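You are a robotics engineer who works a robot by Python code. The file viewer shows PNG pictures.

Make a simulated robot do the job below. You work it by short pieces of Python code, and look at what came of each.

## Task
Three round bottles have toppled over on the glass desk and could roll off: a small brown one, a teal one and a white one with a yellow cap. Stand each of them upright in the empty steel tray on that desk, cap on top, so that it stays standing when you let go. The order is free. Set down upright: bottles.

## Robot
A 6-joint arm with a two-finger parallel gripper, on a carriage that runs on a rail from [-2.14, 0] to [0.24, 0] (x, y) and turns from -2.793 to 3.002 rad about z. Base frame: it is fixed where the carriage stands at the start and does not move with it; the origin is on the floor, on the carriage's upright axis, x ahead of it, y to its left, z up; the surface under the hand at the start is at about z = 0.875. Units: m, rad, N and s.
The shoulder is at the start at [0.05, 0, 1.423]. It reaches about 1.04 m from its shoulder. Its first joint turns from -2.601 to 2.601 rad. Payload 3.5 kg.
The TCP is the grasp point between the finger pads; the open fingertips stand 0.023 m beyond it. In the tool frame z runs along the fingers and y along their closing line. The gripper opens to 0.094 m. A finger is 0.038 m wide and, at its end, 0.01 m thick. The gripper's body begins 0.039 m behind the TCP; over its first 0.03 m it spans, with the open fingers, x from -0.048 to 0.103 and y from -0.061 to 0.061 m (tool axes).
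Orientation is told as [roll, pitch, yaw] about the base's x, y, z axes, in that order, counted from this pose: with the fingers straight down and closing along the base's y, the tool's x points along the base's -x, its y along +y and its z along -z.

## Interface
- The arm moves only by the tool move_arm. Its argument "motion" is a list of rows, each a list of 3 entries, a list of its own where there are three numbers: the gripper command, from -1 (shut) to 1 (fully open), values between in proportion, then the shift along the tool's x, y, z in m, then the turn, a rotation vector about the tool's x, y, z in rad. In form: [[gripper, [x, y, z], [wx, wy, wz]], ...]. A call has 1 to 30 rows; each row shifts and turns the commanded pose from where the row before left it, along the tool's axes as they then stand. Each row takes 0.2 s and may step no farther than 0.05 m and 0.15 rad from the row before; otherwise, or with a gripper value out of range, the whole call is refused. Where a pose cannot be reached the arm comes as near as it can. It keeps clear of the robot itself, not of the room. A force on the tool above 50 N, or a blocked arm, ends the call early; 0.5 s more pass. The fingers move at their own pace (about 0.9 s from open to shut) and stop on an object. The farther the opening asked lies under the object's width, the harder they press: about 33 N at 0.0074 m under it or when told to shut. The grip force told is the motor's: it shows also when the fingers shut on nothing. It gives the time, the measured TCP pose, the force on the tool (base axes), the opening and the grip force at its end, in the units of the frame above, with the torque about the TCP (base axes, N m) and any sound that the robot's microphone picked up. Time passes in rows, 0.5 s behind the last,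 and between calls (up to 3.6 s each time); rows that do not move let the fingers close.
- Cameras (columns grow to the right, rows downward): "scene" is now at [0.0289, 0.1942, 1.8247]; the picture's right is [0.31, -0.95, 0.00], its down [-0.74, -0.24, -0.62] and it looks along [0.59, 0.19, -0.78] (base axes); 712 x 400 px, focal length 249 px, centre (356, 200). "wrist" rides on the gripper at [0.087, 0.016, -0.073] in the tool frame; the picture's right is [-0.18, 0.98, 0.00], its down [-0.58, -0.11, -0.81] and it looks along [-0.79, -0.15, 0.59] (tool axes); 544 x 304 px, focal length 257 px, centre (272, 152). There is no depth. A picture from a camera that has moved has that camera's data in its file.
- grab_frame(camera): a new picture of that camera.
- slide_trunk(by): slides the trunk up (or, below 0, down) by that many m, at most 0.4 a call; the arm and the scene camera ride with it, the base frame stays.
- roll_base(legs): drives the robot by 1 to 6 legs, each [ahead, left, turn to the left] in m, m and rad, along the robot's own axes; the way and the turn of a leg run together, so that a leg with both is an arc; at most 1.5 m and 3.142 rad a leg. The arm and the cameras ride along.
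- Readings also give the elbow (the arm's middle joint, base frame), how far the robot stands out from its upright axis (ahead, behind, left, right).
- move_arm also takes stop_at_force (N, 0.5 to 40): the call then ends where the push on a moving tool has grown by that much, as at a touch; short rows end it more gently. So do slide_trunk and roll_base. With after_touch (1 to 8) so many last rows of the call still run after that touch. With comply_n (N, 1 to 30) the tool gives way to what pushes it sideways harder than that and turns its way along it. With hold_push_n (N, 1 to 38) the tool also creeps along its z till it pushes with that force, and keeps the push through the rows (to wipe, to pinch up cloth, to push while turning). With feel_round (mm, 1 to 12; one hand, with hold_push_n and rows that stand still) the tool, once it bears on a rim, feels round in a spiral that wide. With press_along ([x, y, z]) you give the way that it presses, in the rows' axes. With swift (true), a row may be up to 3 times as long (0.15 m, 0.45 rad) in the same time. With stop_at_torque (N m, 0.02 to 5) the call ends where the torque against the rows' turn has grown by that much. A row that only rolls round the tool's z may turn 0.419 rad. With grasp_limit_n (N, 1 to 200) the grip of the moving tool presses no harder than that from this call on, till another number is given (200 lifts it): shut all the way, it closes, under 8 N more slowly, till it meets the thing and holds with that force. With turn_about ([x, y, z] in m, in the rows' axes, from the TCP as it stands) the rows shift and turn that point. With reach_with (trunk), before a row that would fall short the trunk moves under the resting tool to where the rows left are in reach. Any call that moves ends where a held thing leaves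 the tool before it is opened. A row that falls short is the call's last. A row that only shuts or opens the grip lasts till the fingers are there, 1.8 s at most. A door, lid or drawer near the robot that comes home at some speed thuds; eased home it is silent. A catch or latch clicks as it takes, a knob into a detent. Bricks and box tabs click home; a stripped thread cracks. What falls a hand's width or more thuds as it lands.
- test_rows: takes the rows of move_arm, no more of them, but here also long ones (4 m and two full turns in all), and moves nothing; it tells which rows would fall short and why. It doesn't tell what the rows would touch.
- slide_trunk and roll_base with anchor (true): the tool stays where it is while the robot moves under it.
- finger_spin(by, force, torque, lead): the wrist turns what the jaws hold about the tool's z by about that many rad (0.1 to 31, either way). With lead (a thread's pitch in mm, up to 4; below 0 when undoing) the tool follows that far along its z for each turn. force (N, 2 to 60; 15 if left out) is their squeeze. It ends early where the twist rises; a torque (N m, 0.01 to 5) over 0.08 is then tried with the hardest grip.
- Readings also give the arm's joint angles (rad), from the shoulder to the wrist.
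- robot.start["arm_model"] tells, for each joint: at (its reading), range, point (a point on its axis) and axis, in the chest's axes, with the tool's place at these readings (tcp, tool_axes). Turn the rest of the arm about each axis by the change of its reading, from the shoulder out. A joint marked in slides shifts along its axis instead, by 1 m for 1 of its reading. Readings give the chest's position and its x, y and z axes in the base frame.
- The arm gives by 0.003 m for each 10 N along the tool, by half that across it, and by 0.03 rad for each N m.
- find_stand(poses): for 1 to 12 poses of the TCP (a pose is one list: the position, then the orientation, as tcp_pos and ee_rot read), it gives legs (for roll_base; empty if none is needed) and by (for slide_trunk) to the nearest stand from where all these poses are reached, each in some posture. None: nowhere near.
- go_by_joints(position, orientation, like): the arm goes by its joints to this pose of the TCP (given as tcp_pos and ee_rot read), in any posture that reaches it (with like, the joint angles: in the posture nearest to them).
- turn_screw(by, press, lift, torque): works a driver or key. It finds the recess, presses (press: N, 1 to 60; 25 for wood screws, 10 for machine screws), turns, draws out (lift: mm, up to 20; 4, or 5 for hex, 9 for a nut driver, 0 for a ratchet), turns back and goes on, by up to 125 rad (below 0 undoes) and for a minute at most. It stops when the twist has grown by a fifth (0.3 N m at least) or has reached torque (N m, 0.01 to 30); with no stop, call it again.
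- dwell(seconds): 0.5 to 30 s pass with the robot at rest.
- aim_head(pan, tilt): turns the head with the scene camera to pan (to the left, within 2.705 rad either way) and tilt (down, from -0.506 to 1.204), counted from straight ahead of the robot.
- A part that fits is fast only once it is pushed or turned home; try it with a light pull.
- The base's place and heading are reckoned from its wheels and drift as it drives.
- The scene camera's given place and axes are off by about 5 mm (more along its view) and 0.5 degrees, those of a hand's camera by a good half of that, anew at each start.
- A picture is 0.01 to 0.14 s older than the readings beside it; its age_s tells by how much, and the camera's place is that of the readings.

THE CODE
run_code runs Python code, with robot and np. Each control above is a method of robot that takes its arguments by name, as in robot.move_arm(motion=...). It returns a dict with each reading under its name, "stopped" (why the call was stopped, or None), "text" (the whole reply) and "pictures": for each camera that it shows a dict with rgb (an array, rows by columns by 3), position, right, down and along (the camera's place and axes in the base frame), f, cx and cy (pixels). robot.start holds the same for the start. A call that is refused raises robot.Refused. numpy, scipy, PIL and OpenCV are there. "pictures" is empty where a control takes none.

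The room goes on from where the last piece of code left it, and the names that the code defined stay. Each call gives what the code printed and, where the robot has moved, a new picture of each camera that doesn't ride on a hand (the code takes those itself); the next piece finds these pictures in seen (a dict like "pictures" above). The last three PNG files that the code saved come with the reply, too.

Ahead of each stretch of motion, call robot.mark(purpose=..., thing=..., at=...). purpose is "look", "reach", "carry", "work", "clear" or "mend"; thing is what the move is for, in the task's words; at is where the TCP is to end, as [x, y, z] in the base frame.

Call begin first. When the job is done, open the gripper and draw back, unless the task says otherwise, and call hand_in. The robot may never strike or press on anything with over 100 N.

Request:
begin()

```text
The code runs in /workdir/runs/start0.
time_s: 0.0
tcp_pos: [0.5402, 0.0498, 1.2507]
ee_rot: [-0.001, 0.0, 0.001]
wrist_force: [-0.3, -0.8, 0.0]
torque: [0.02, 0.02, 0.01]
opening: 0.0942
gripper_force: 0.0
joint angles: [-0.101, 0.0, 0.047, 0.047, 0.0, -1.571, 0.101]
elbow: [0.4423, 0.042, 1.4256]
trunk travel left (down, up): [-0.948, 0.022]
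robot x, y, heading: [0.0024, 0.0047, -0.002]
stands out: [0.589, 2.35, 0.265, 0.219]
chest position: [-0.0006, -0.0007, 1.4223]
chest axes: [[1.0, 0.0, 0.0], [0.0, 1.0, 0.0], [0.0, 0.0, 1.0]]
head pan, tilt: [0.316, 0.899]
at 0 s; pictures: scene
```

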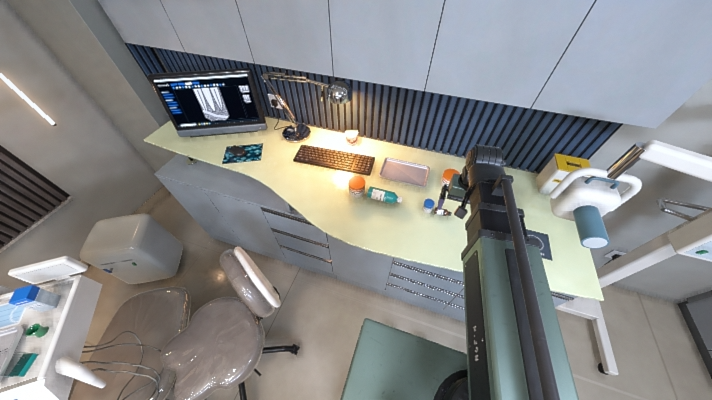

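```python
from PIL import Image
import cv2, json
print({k:v for k,v in robot.start.items() if k not in('pictures','text')})
def save(p,name,scale=1,crop=None):
    im=Image.fromarray(np.asarray(p['rgb']).astype(np.uint8))
    if crop: im=im.crop(crop)
    if scale!=1: im=im.resize((int(im.width*scale),int(im.height*scale)),Image.LANCZOS)
    im.save(name)
s=robot.grab_frame(camera='scene'); print(s['text'])
w=robot.grab_frame(camera='wrist'); print(w['text'])
S0=s['pictures']['scene'];W0=w['pictures']['wrist']
for p in (S0,W0): print({k:v for k,v in p.items() if k!='rgb'})
save(S0,'s0.png',6,(320,120,520,250))
save(W0,'w0.png',2.5)
```

```text
{'stopped': None, 'time_s': 0.0, 'tcp_pos': [0.5402, 0.0498, 1.2507], 'ee_rot': [-0.001, 0.0, 0.001], 'wrist_force': [-0.3, -0.8, 0.0], 'torque': [0.02, 0.02, 0.01], 'opening': 0.0942, 'gripper_force': 0.0, 'joint angles': [-0.101, 0.0, 0.047, 0.047, 0.0, -1.571, 0.101], 'elbow': [0.4423, 0.042, 1.4256], 'trunk travel left (down, up)': [-0.948, 0.022], 'robot x, y, heading': [0.0024, 0.0047, -0.002], 'stands out': [0.589, 2.35, 0.265, 0.219], 'chest position': [-0.0006, -0.0007, 1.4223], 'chest axes': [[1.0, 0.0, 0.0], [0.0, 1.0, 0.0], [0.0, 0.0, 1.0]], 'head pan, tilt': [0.316, 0.899], 'arm_model': {'at': [-0.10175, 0.0, 0.0466, 0.0466, -0.00017, -1.5708, 0.10175], 'range': [[-2.56563, 2.56563], [0.0, 0.0], [0.0, 0.24435], [0.0, 0.24435], [-2.86234, 2.86234], [-2.00713, 2.00713], [-3.00197, 3.00197]], 'point': [[0.05, 0.0, -0.11], [0.05, 0.0, 0.0], [0.3749, 0.0332, 0.0], [0.4411, 0.0399, 0.0], [0.4411, 0.0399, 0.0], [0.5406, 0.0501, 0.0], [0.5406, 0.0501, -0.065]], 'axis': [[0.0, 0.0, -1.0], [0.0, 0.0, 0.0], [0.9948, 0.1015, 0.0], [0.9948, 0.1015, 0.0], [0.9948, 0.1015, 0.0], [0.1015, -0.9948, 0.0001], [0.0, -0.0001, -1.0]], 'slides':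 [False, False, True, True, False, False, False], 'tcp': [0.5406, 0.05, -0.172], 'tool_axes': [[-1.0, 0.0, 0.0], [0.0, 1.0, -0.0001], [0.0, -0.0001, -1.0]]}}
taken
taken
{'position': array([0.0289, 0.1942, 1.8247]), 'right': array([ 0.3111, -0.9504,  0.    ]), 'down': array([-0.7435, -0.2433, -0.6229]), 'along': array([ 0.592 ,  0.1938, -0.7823]), 'f': 248.8, 'cx': 356.0, 'cy': 200.0, 'age_s': 0.079}
{'position': array([0.4532, 0.0659, 1.3238]), 'right': array([1.852e-01, 9.827e-01, 8.000e-04]), 'down': array([ 0.5812, -0.1101,  0.8063]), 'along': array([ 0.7924, -0.1488, -0.5915]), 'f': 257.2, 'cx': 272.0, 'cy': 152.0, 'age_s': 0.115}
at 0 s; pictures: s0.png, w0.png
```

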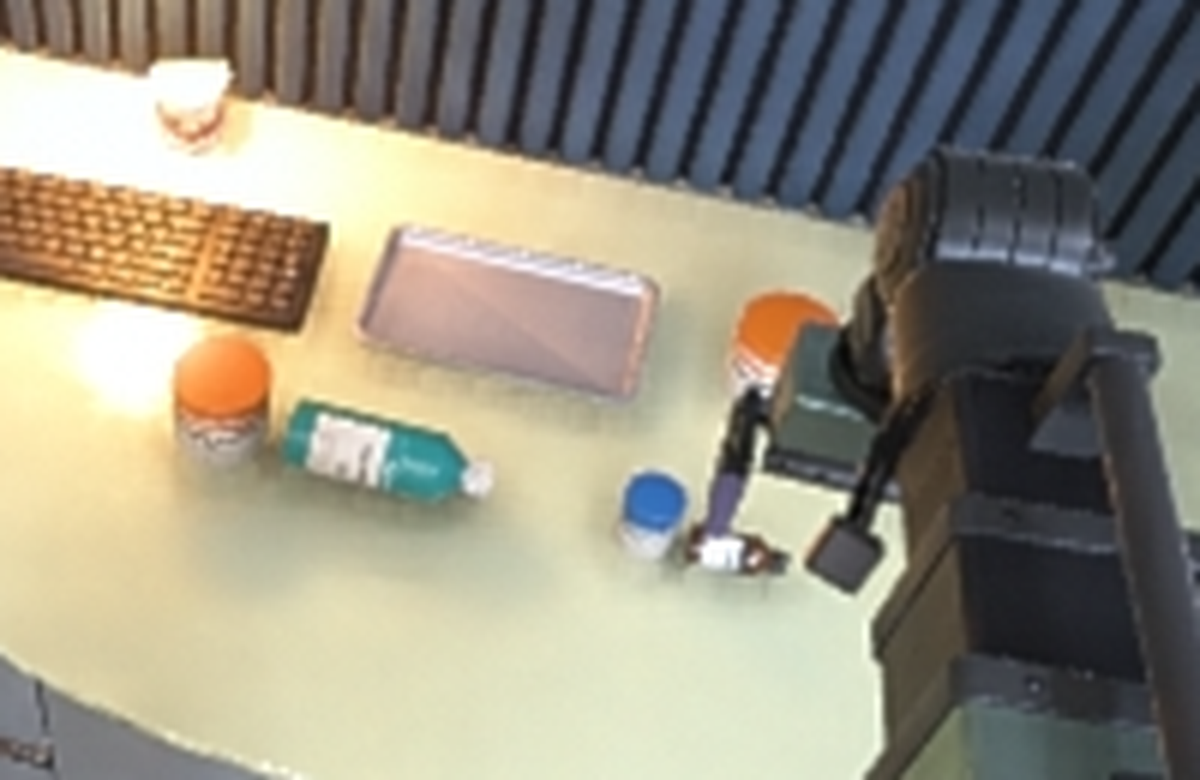

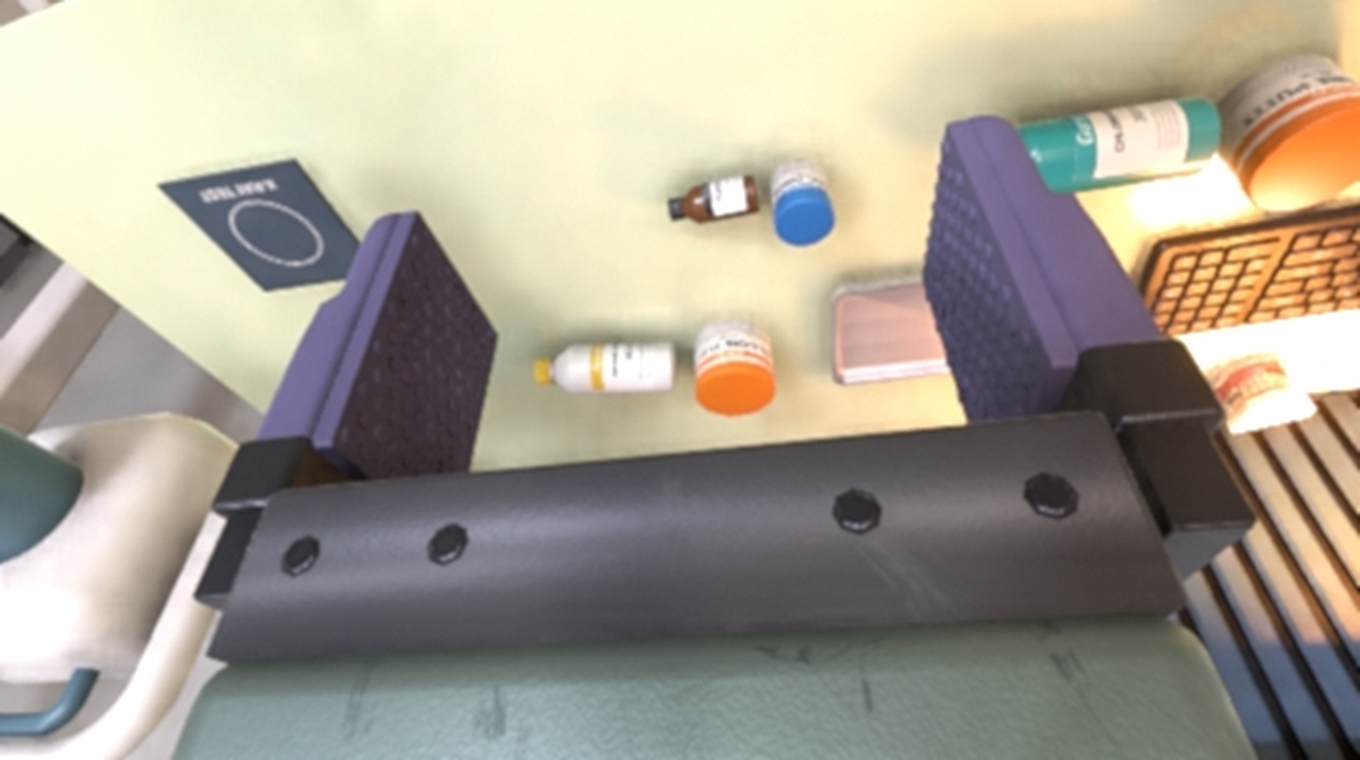

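```python
from scipy.spatial.transform import Rotation as Rot, Slerp
def ray(p,u,v):
    d=np.array(p['along'])+np.array(p['right'])*(u-p['cx'])/p['f']+np.array(p['down'])*(v-p['cy'])/p['f']
    return np.array(p['position']),d/np.linalg.norm(d)
def onz(p,u,v,z):
    o,d=ray(p,u,v); return o+d*(z-o[2])/d[2]
def proj(p,X):
    r=np.array(X)-np.array(p['position']); z=r@np.array(p['along'])
    return np.stack([p['cx']+p['f']*(r@np.array(p['right']))/z,p['cy']+p['f']*(r@np.array(p['down']))/z],-1)
def tri(*obs):
    A=np.zeros((3,3));b=np.zeros(3);rs=[]
    for p,u,v in obs:
        o,d=ray(p,u,v);M=np.eye(3)-np.outer(d,d);A+=M;b+=M@o;rs.append((o,M))
    X=np.linalg.solve(A,b);return X,[round(float(np.linalg.norm(M@(X-o))),4) for o,M in rs]
def avg(cam,n=8):
    ps=[robot.grab_frame(camera=cam)['pictures'][cam] for i in range(n)]
    p=dict(ps[-1]);p['rgb']=np.mean([np.asarray(q['rgb'],float) for q in ps],0);return p
from PIL import ImageDraw
def grid(p,name,crop,scale,step=10,pts=None,lines=None):
    im=Image.fromarray(np.clip(p['rgb'],0,255).astype(np.uint8)).crop(crop)
    im=im.resize((im.width*scale,im.height*scale),Image.BICUBIC);d=ImageDraw.Draw(im)
    for u in range((crop[0]//step+1)*step,crop[2],step):
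        d.line([((u-crop[0])*scale,0),((u-crop[0])*scale,8)],fill=(255,0,0));d.text(((u-crop[0])*scale+2,8),str(u),fill=(255,0,0))
        for v in range((crop[1]//step+1)*step,crop[3],step):
            x,y=(u-crop[0])*scale,(v-crop[1])*scale;d.ellipse([x-1,y-1,x+1,y+1],fill=(255,0,0))
    for v in range((crop[1]//step+1)*step,crop[3],step):
        d.text((2,(v-crop[1])*scale-5),str(v),fill=(255,0,0))
    if pts is not None:
        for q in proj(p,np.array(pts)):
            x,y=(q[0]-crop[0])*scale,(q[1]-crop[1])*scale;d.ellipse([x-2,y-2,x+2,y+2],fill=(0,0,255))
    if lines is not None:
        for L in lines:
            q=(proj(p,np.array(L))-np.array(crop[:2]))*scale
            d.line([tuple(a) for a in q],fill=(255,0,255),width=1)
    im.save(name)
np.set_printoptions(precision=4,suppress=True)
S0=avg('scene');W0=avg('wrist')
grid(S0,'s0.png',(340,140,480,230),10)
grid(W0,'w0.png',(200,50,400,180),7)
grid(W0,'w1.png',(380,0,544,140),7)
print(robot.test_rows(motion=[[1,[0,0,0.3],[0,0,0]]])['text'])
```

```text
would fall short: row 1 (row 1: the arm can't take that pose from this posture; short by 0.299 m and 0.0 rad; the last pose is in reach with the trunk moved by -0.3 m; with reach_with the robot looks for a place from which the rows are in reach)
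at 0 s; pictures: scene, s0.png, w0.png, w1.png
```

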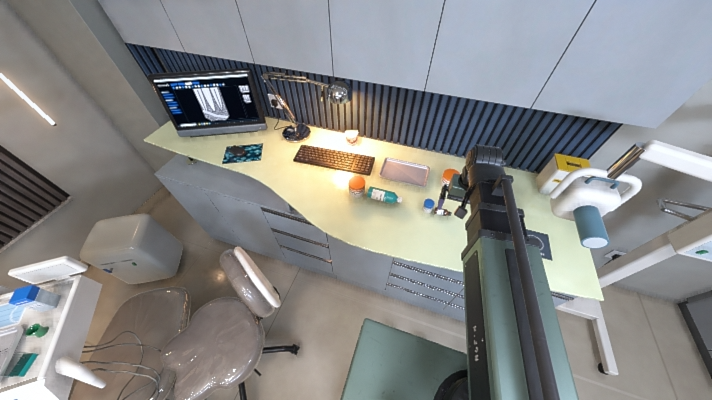

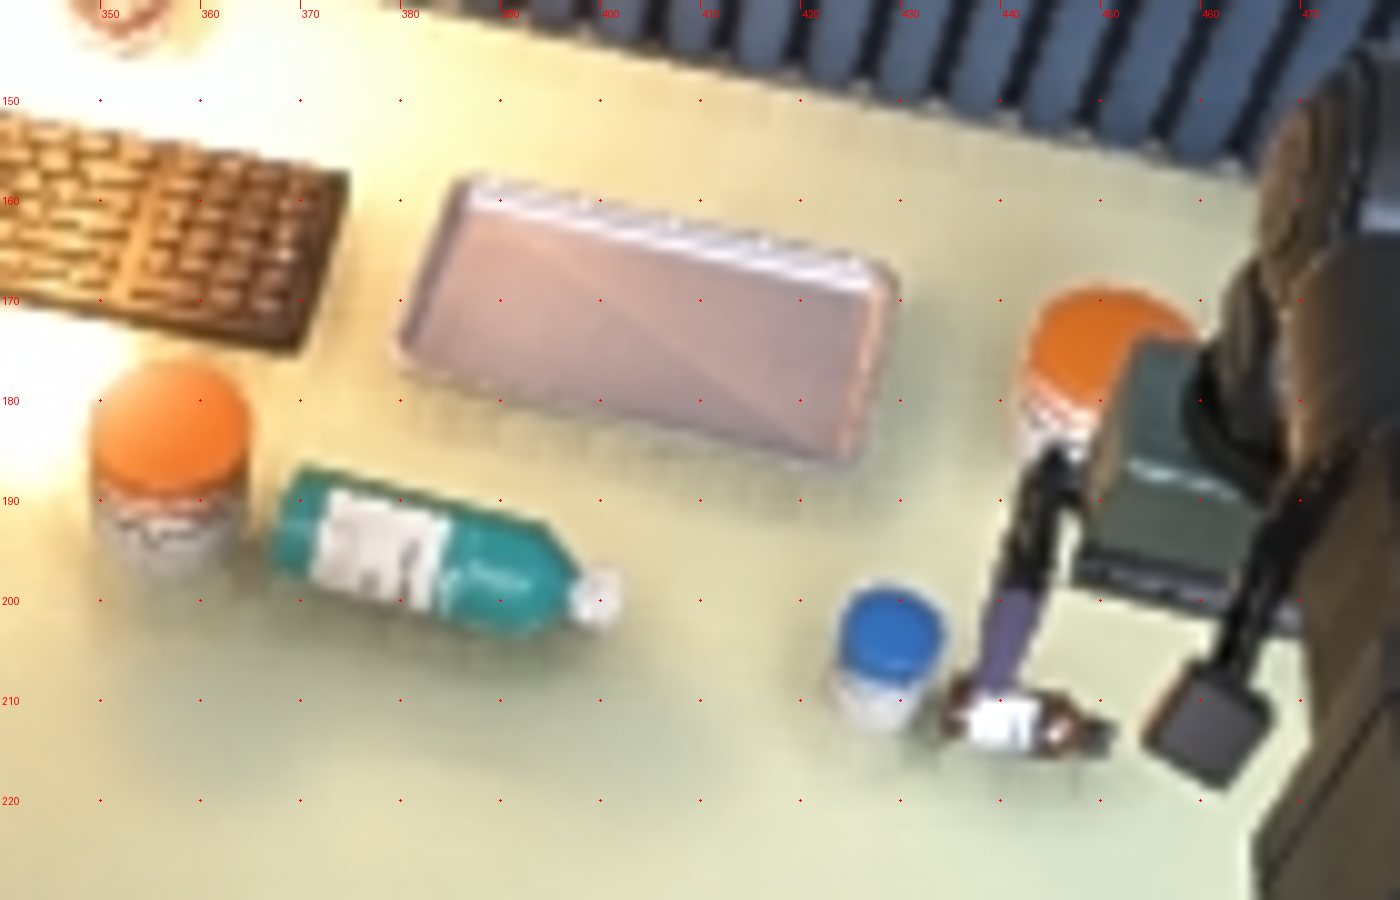

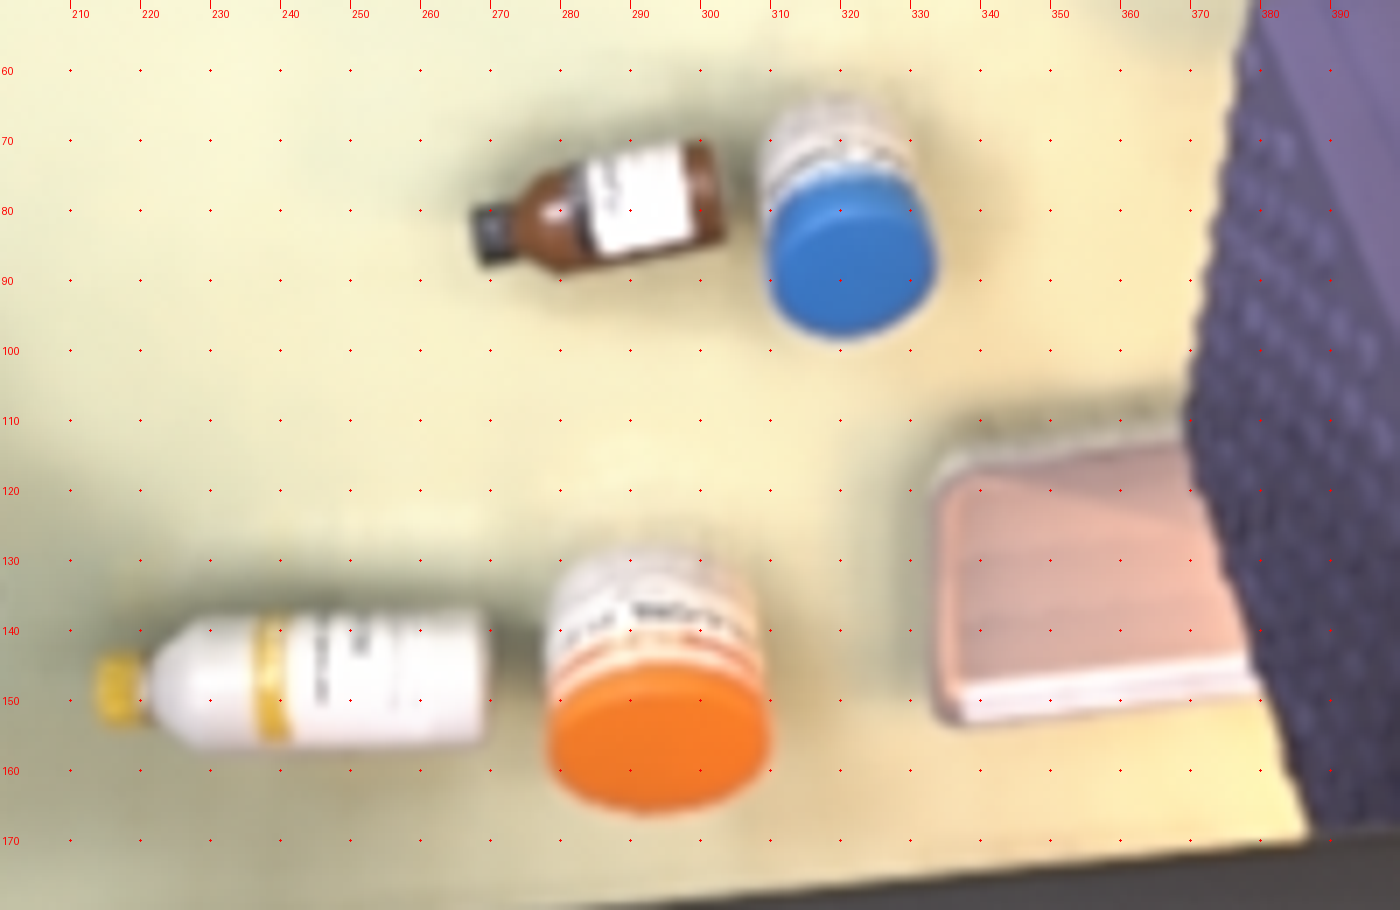

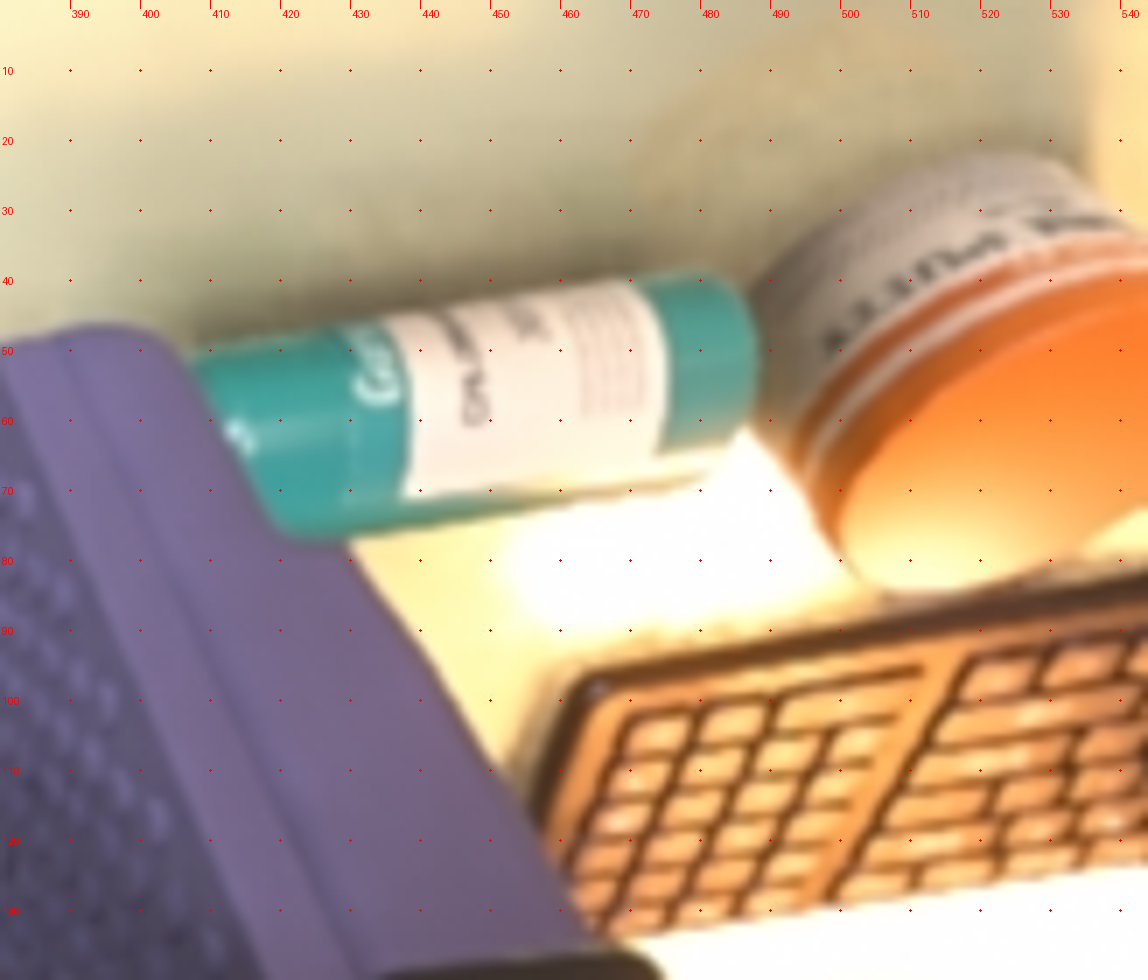

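```python
print('blue top',tri((S0,429.2,203),(W0,321.6,89.5)))
print('orange R top',tri((S0,451.5,174.5),(W0,294,157.5)))
print('brown cap',tri((S0,449.8,213.7),(W0,270.7,83.5)))
print('brown label c',tri((S0,440.2,212.3),(W0,291.2,78.3)))
print('tray near right',tri((S0,425.8,187.3),(W0,333.5,115.5)))
print('tray far right',tri((S0,430.3,166.5),(W0,333.5,154.5)))
print('tray floor far right',tri((S0,427,169.3),(W0,337.5,147.6)))
print('kbd near right',tri((S0,369.8,175),(W0,463,97)))
print('teal label',tri((S0,378.3,194.5),(W0,455,56)))
Z=0.875
for n,(u,v,z) in dict(brown_bot=(303,77.5,.016),brown_top=(267.7,83.8,.016),white_bot=(269.5,146.5,.025),white_top=(213.7,148.5,.025),
   blue_base_front=(319,63.5,0),or_front=(292,128,0),trayNR=(333.5,115.5,.02),trayFR=(333.5,154.5,.02),teal_bot=(480,55,.03)).items(): print(n,onz(W0,u,v,Z+z))
for n,(u,v,z) in dict(brown_bot=(434.5,211,.016),brown_top=(451.3,214,.016),teal_bot=(368.3,192,.03),teal_top=(402,200.3,.03),trayNR=(425.8,187.3,.02),trayFR=(430.3,166.5,.02),trayNL=(378.7,176.5,.02),trayFL=(385.3,157,.02),wall1=(400,144.5,0),wall2=(460,156.5,0),orL=(357,181.5,.08),edge1=(460,271,0),edge2=(350,243,0),edge3=(290,205,0),edge4=(600,299,0)).items(): print('S',n,onz(S0,u,v,Z+z))
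save(S0,'s0.png',4,(430,100,712,320))
save(S0,'s1.png',2)
```

```text
blue top (array([0.768 , 0.097 , 0.9612]), [0.0012, 0.0012])
orange R top (array([0.974 , 0.0211, 0.9609]), [0.0026, 0.0026])
brown cap (array([0.702 , 0.0162, 1.0055]), [0.0022, 0.0022])
brown label c (array([0.7311, 0.0463, 0.9634]), [0.002, 0.002])
tray near right (array([0.8863, 0.1229, 0.9229]), [0.0034, 0.0034])
tray far right (array([1.0422, 0.1227, 0.9193]), [0.0038, 0.0038])
tray floor far right (array([1.0282, 0.135 , 0.9081]), [0.0038, 0.0038])
kbd near right (array([0.9121, 0.4087, 0.8921]), [0.0023, 0.0023])
teal label (array([0.7657, 0.3263, 0.9323]), [0.0016, 0.0016])
brown_bot [0.7923 0.0667 0.891 ]
brown_top [ 0.7946 -0.0072  0.891 ]
white_bot [ 0.9949 -0.0427  0.9   ]
white_top [ 0.9754 -0.1943  0.9   ]
blue_base_front [0.7767 0.1014 0.875 ]
or_front [0.9598 0.0241 0.875 ]
trayNR [0.9115 0.1278 0.895 ]
trayFR [1.0722 0.1284 0.895 ]
teal_bot [0.7915 0.3876 0.905 ]
S brown_bot [0.7867 0.0595 0.891 ]
S brown_top [ 0.7935 -0.0159  0.891 ]
S teal_bot [0.7906 0.3808 0.905 ]
S teal_top [0.7907 0.2151 0.905 ]
S trayNR [0.9174 0.1194 0.895 ]
S trayFR [1.0739 0.118  0.895 ]
S trayNL [0.9164 0.3613 0.895 ]
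S trayFL [1.0723 0.365  0.895 ]
S wall1 [1.2288 0.3123 0.875 ]
S wall2 [ 1.2305 -0.0328  0.875 ]
S orL [0.7953 0.4401 0.955 ]
S edge1 [ 0.5333 -0.0758  0.875 ]
S edge2 [0.5155 0.3806 0.875 ]
S edge3 [0.6198 0.7212 0.875 ]
S edge4 [ 0.5832 -0.5757  0.875 ]
at 0 s; pictures: s0.png, s1.png
```

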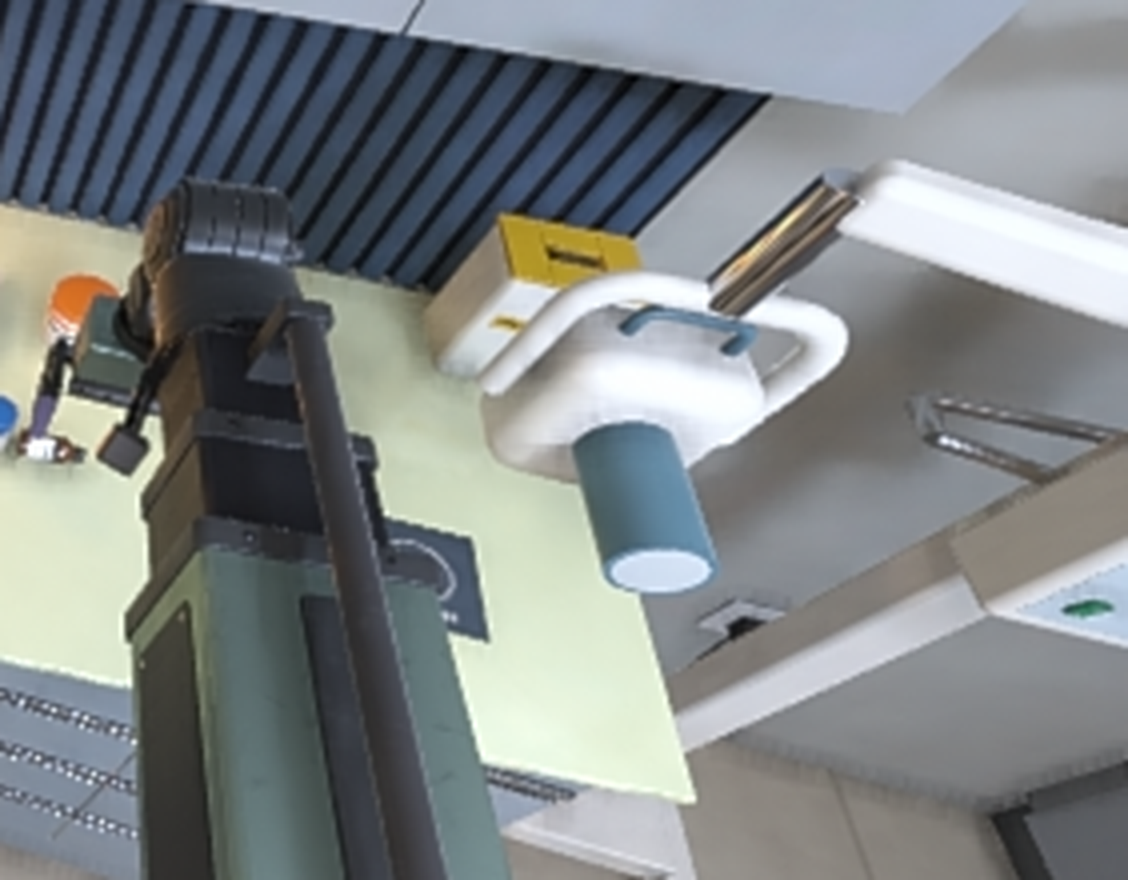

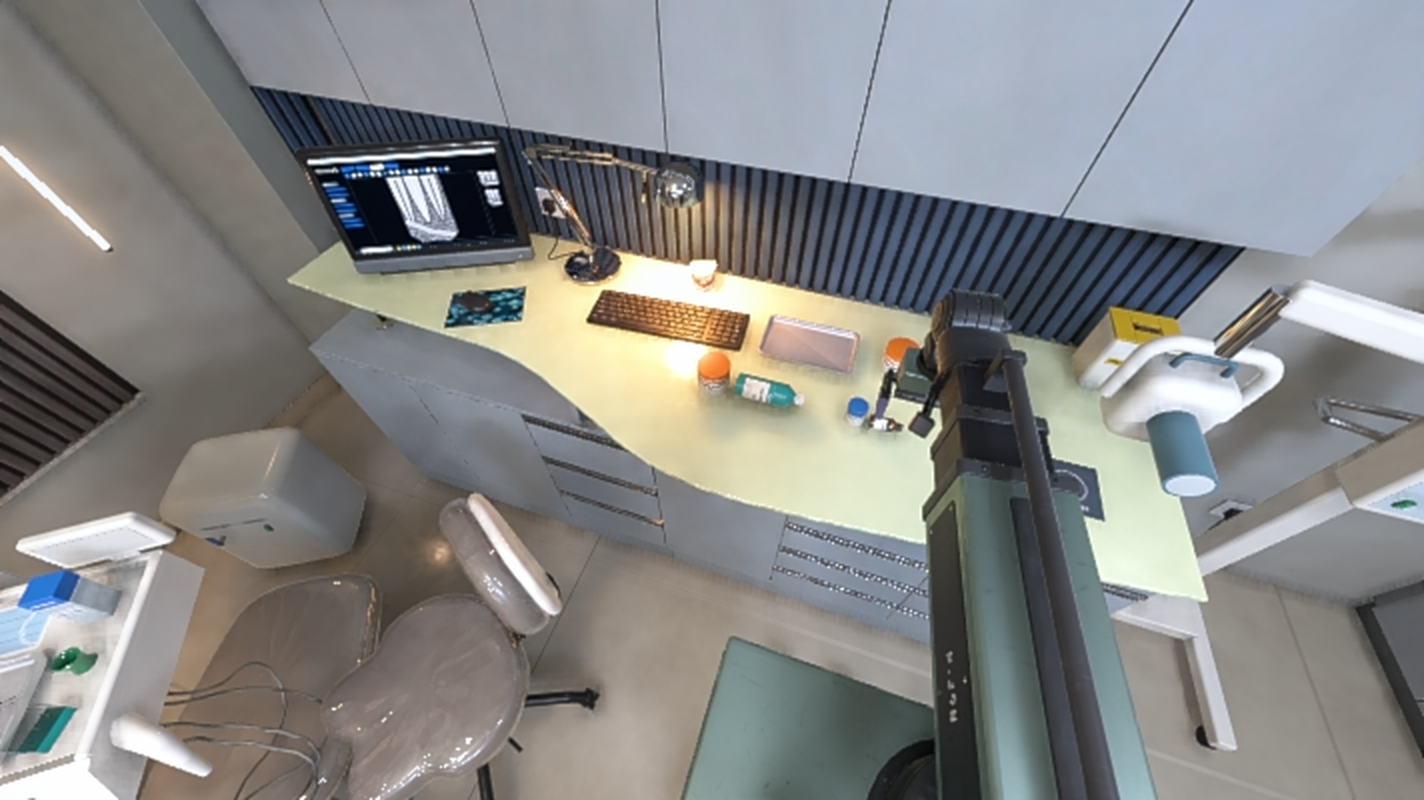

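```python
R0=np.array([[-1,0,0],[0,1,0],[0,0,-1.]])
LW=0.172
last=dict(robot.start)
def upd(r,show=True):
    global last
    last=r
    if show: print({k:r.get(k) for k in ('stopped','time_s','tcp_pos','ee_rot','wrist_force','torque','opening','gripper_force','joint angles','chest position','robot x, y, heading')}, {k:v for k,v in r.items() if k not in robot.start})
    return r
def pose(r=None):
    r=r or last
    return np.array(r['tcp_pos']),Rot.from_euler('xyz',r['ee_rot']).as_matrix()@R0
robot.mark(purpose='reach',thing='teal bottle',at=[0.791,0.312,0.911])
upd(robot.roll_base(legs=[[0.12,0,0]]))
S1=avg('scene');W1=avg('wrist')
upd(robot.slide_trunk(by=-0.25))
S2=avg('scene');W2=avg('wrist')
save(W1,'w0.png',2.5);save(W2,'w1.png',2.5)
```

```text
{'stopped': None, 'time_s': 1.5, 'tcp_pos': [0.66, 0.0484, 1.2505], 'ee_rot': [-0.001, 0.0, -0.001], 'wrist_force': [0.5, 0.4, -0.2], 'torque': [0.02, 0.03, 0.0], 'opening': 0.0942, 'gripper_force': 0.1, 'joint angles': [-0.101, 0.0, 0.047, 0.047, 0.0, -1.571, 0.101], 'chest position': [0.1185, 0.001, 1.4231], 'robot x, y, heading': [0.1186, 0.0002, 0.002]} {}
{'stopped': None, 'time_s': 4.7, 'tcp_pos': [0.6597, 0.0489, 1.0007], 'ee_rot': [-0.001, 0.0, -0.001], 'wrist_force': [-0.3, 0.6, 0.1], 'torque': [0.03, 0.01, -0.01], 'opening': 0.0942, 'gripper_force': 0.0, 'joint angles': [-0.101, 0.0, 0.047, 0.047, 0.0, -1.571, 0.101], 'chest position': [0.1193, 0.0002, 1.1733], 'robot x, y, heading': [0.1169, -0.0023, 0.002]} {}
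at 5 s; pictures: scene, w0.png, w1.png
```

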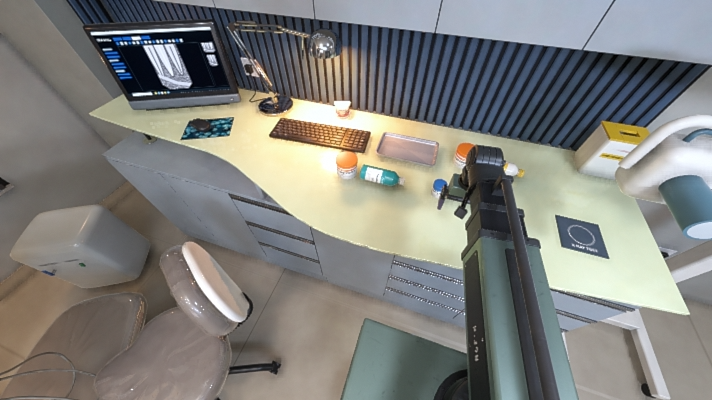

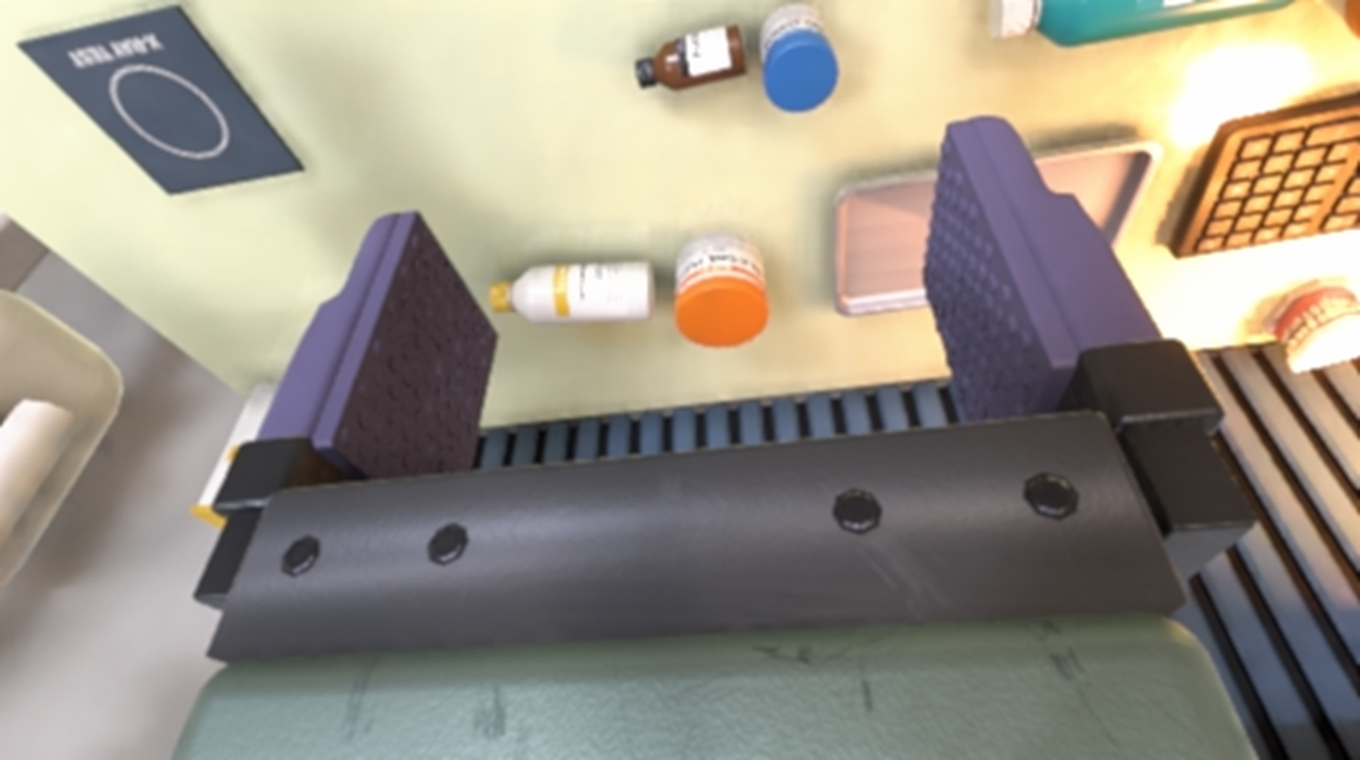

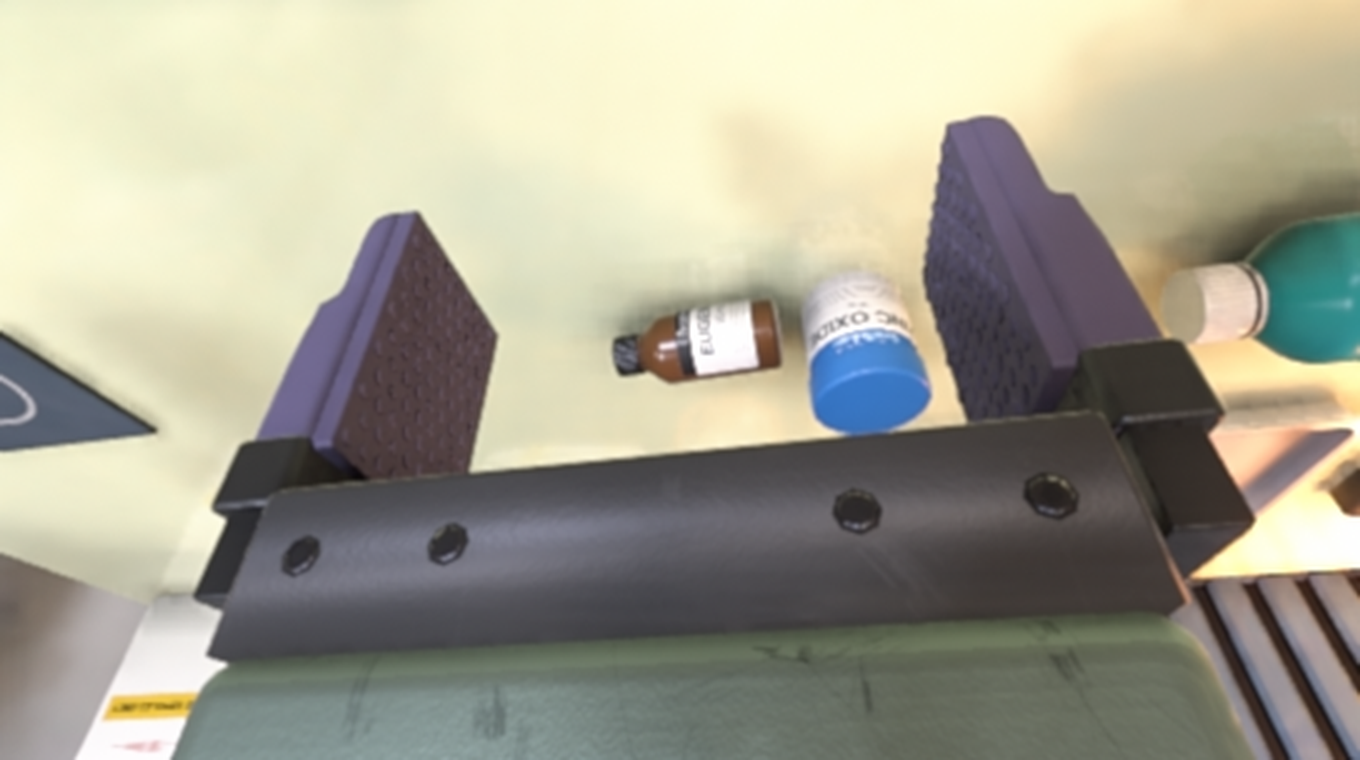

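```python
grid(W1,'w0.png',(185,0,385,145),7)
grid(W2,'w1.png',(230,90,390,190),9)
grid(S2,'s0.png',(325,120,485,210),9)
print('card corner',tri((W1,302.5/2.5,169.5/2.5),(W2,158.5/2.5,431/2.5)))
print('card c2',tri((W0,159/2.5,184/2.5),(W1,17/2.5,44/2.5)), 'c3',tri((W0,266/2.5,291/2.5),(W1,169/2.5,194/2.5)))
# pad corners in tool frame
p,R=pose()
for (u,v,y) in [(416,212,-.047),(497,336,-.047),(328,447,-.047),(949,124,.047),(924,275,.047),(1053,368,.047)]:
    o,d=ray(W2,u/2.5,v/2.5);o=R.T@(o-p);d=R.T@d
    print(o+d*(y-o[1])/d[1])
```

```text
card corner (array([ 0.8329, -0.2982,  0.8732]), [0.0008, 0.0008])
card c2 (array([ 0.7056, -0.4293,  0.8698]), [0.0009, 0.0009]) c3 (array([ 0.8325, -0.4247,  0.8738]), [0.0004, 0.0004])
[ 0.0185 -0.047   0.0245]
[-0.0186 -0.047   0.0248]
[ 0.0186 -0.047  -0.0266]
[0.0235 0.047  0.0179]
[-0.0097  0.047   0.0182]
[ 0.023   0.047  -0.0293]
at 5 s; pictures: w0.png, w1.png, s0.png
```

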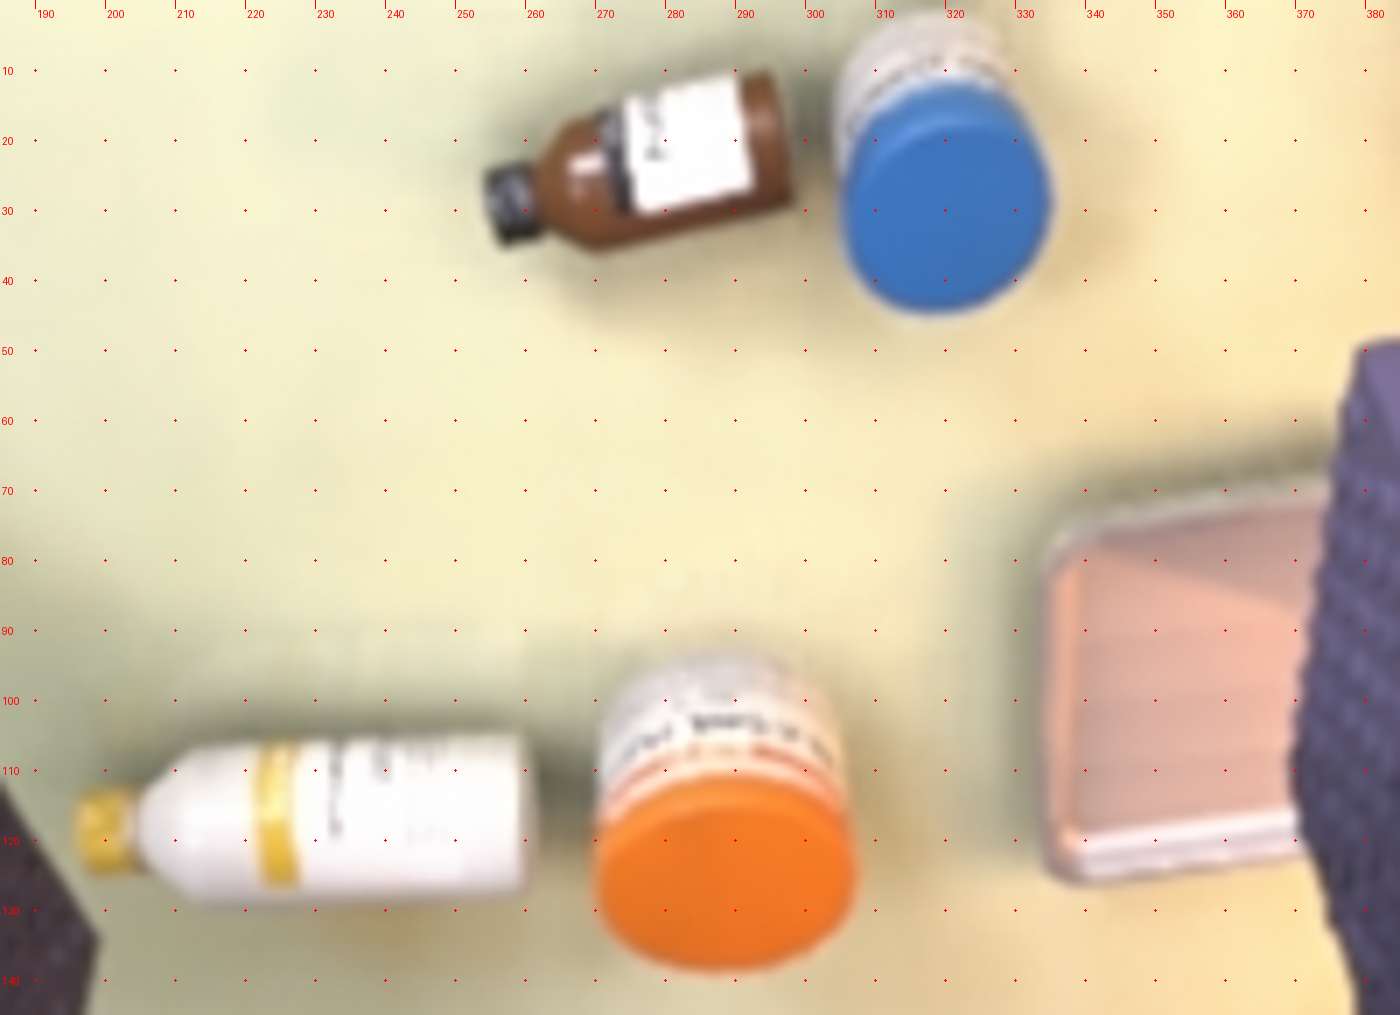

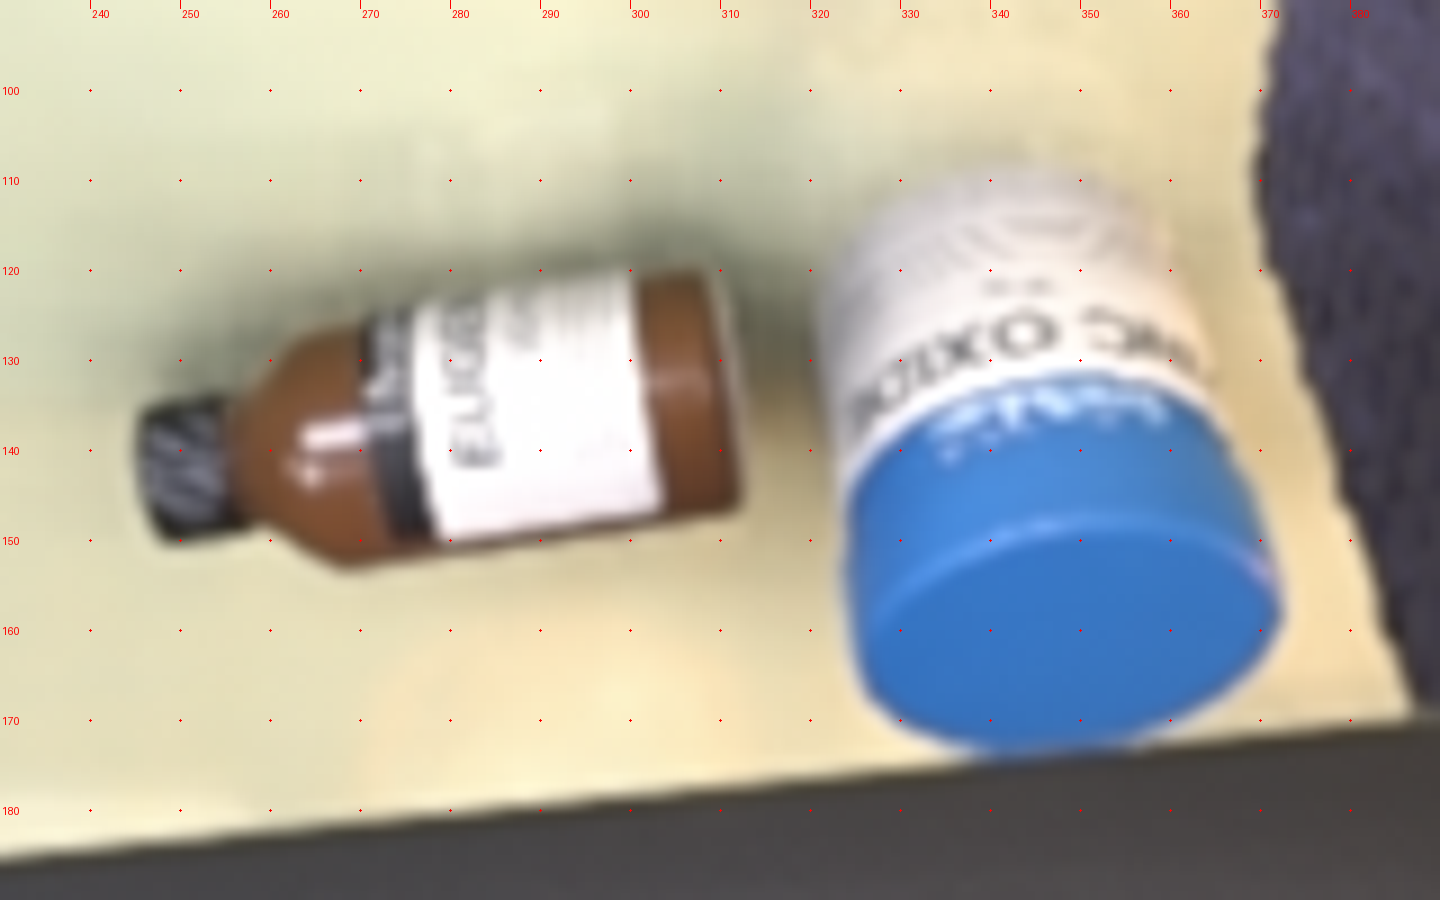

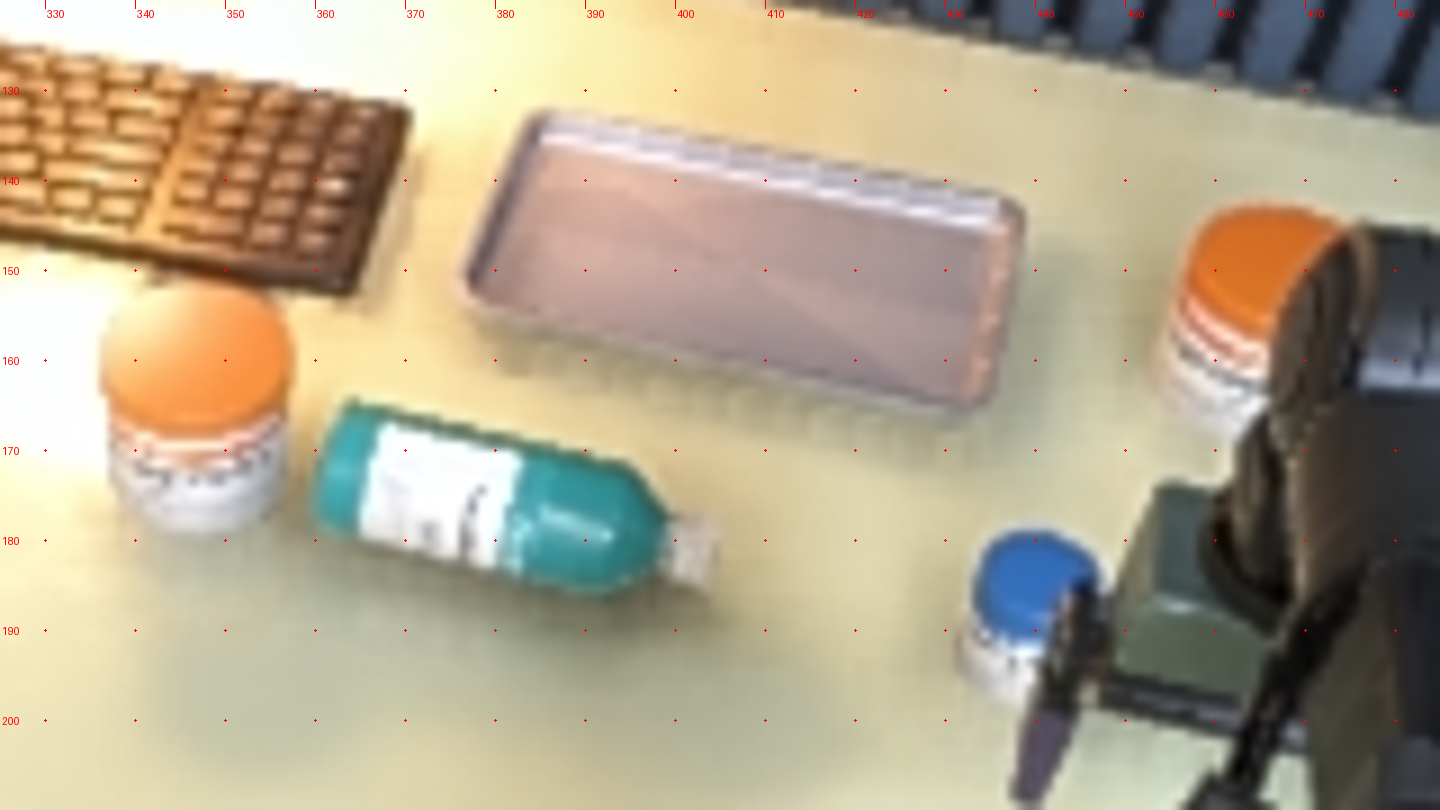

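```python
grid(W2,'w0.png',(40,70,220,210),7)
grid(W1,'w1.png',(350,30,510,180),7)
grid(W1,'w2.png',(0,0,140,90),9)
```

```text
at 5 s; pictures: w0.png, w1.png, w2.png
```

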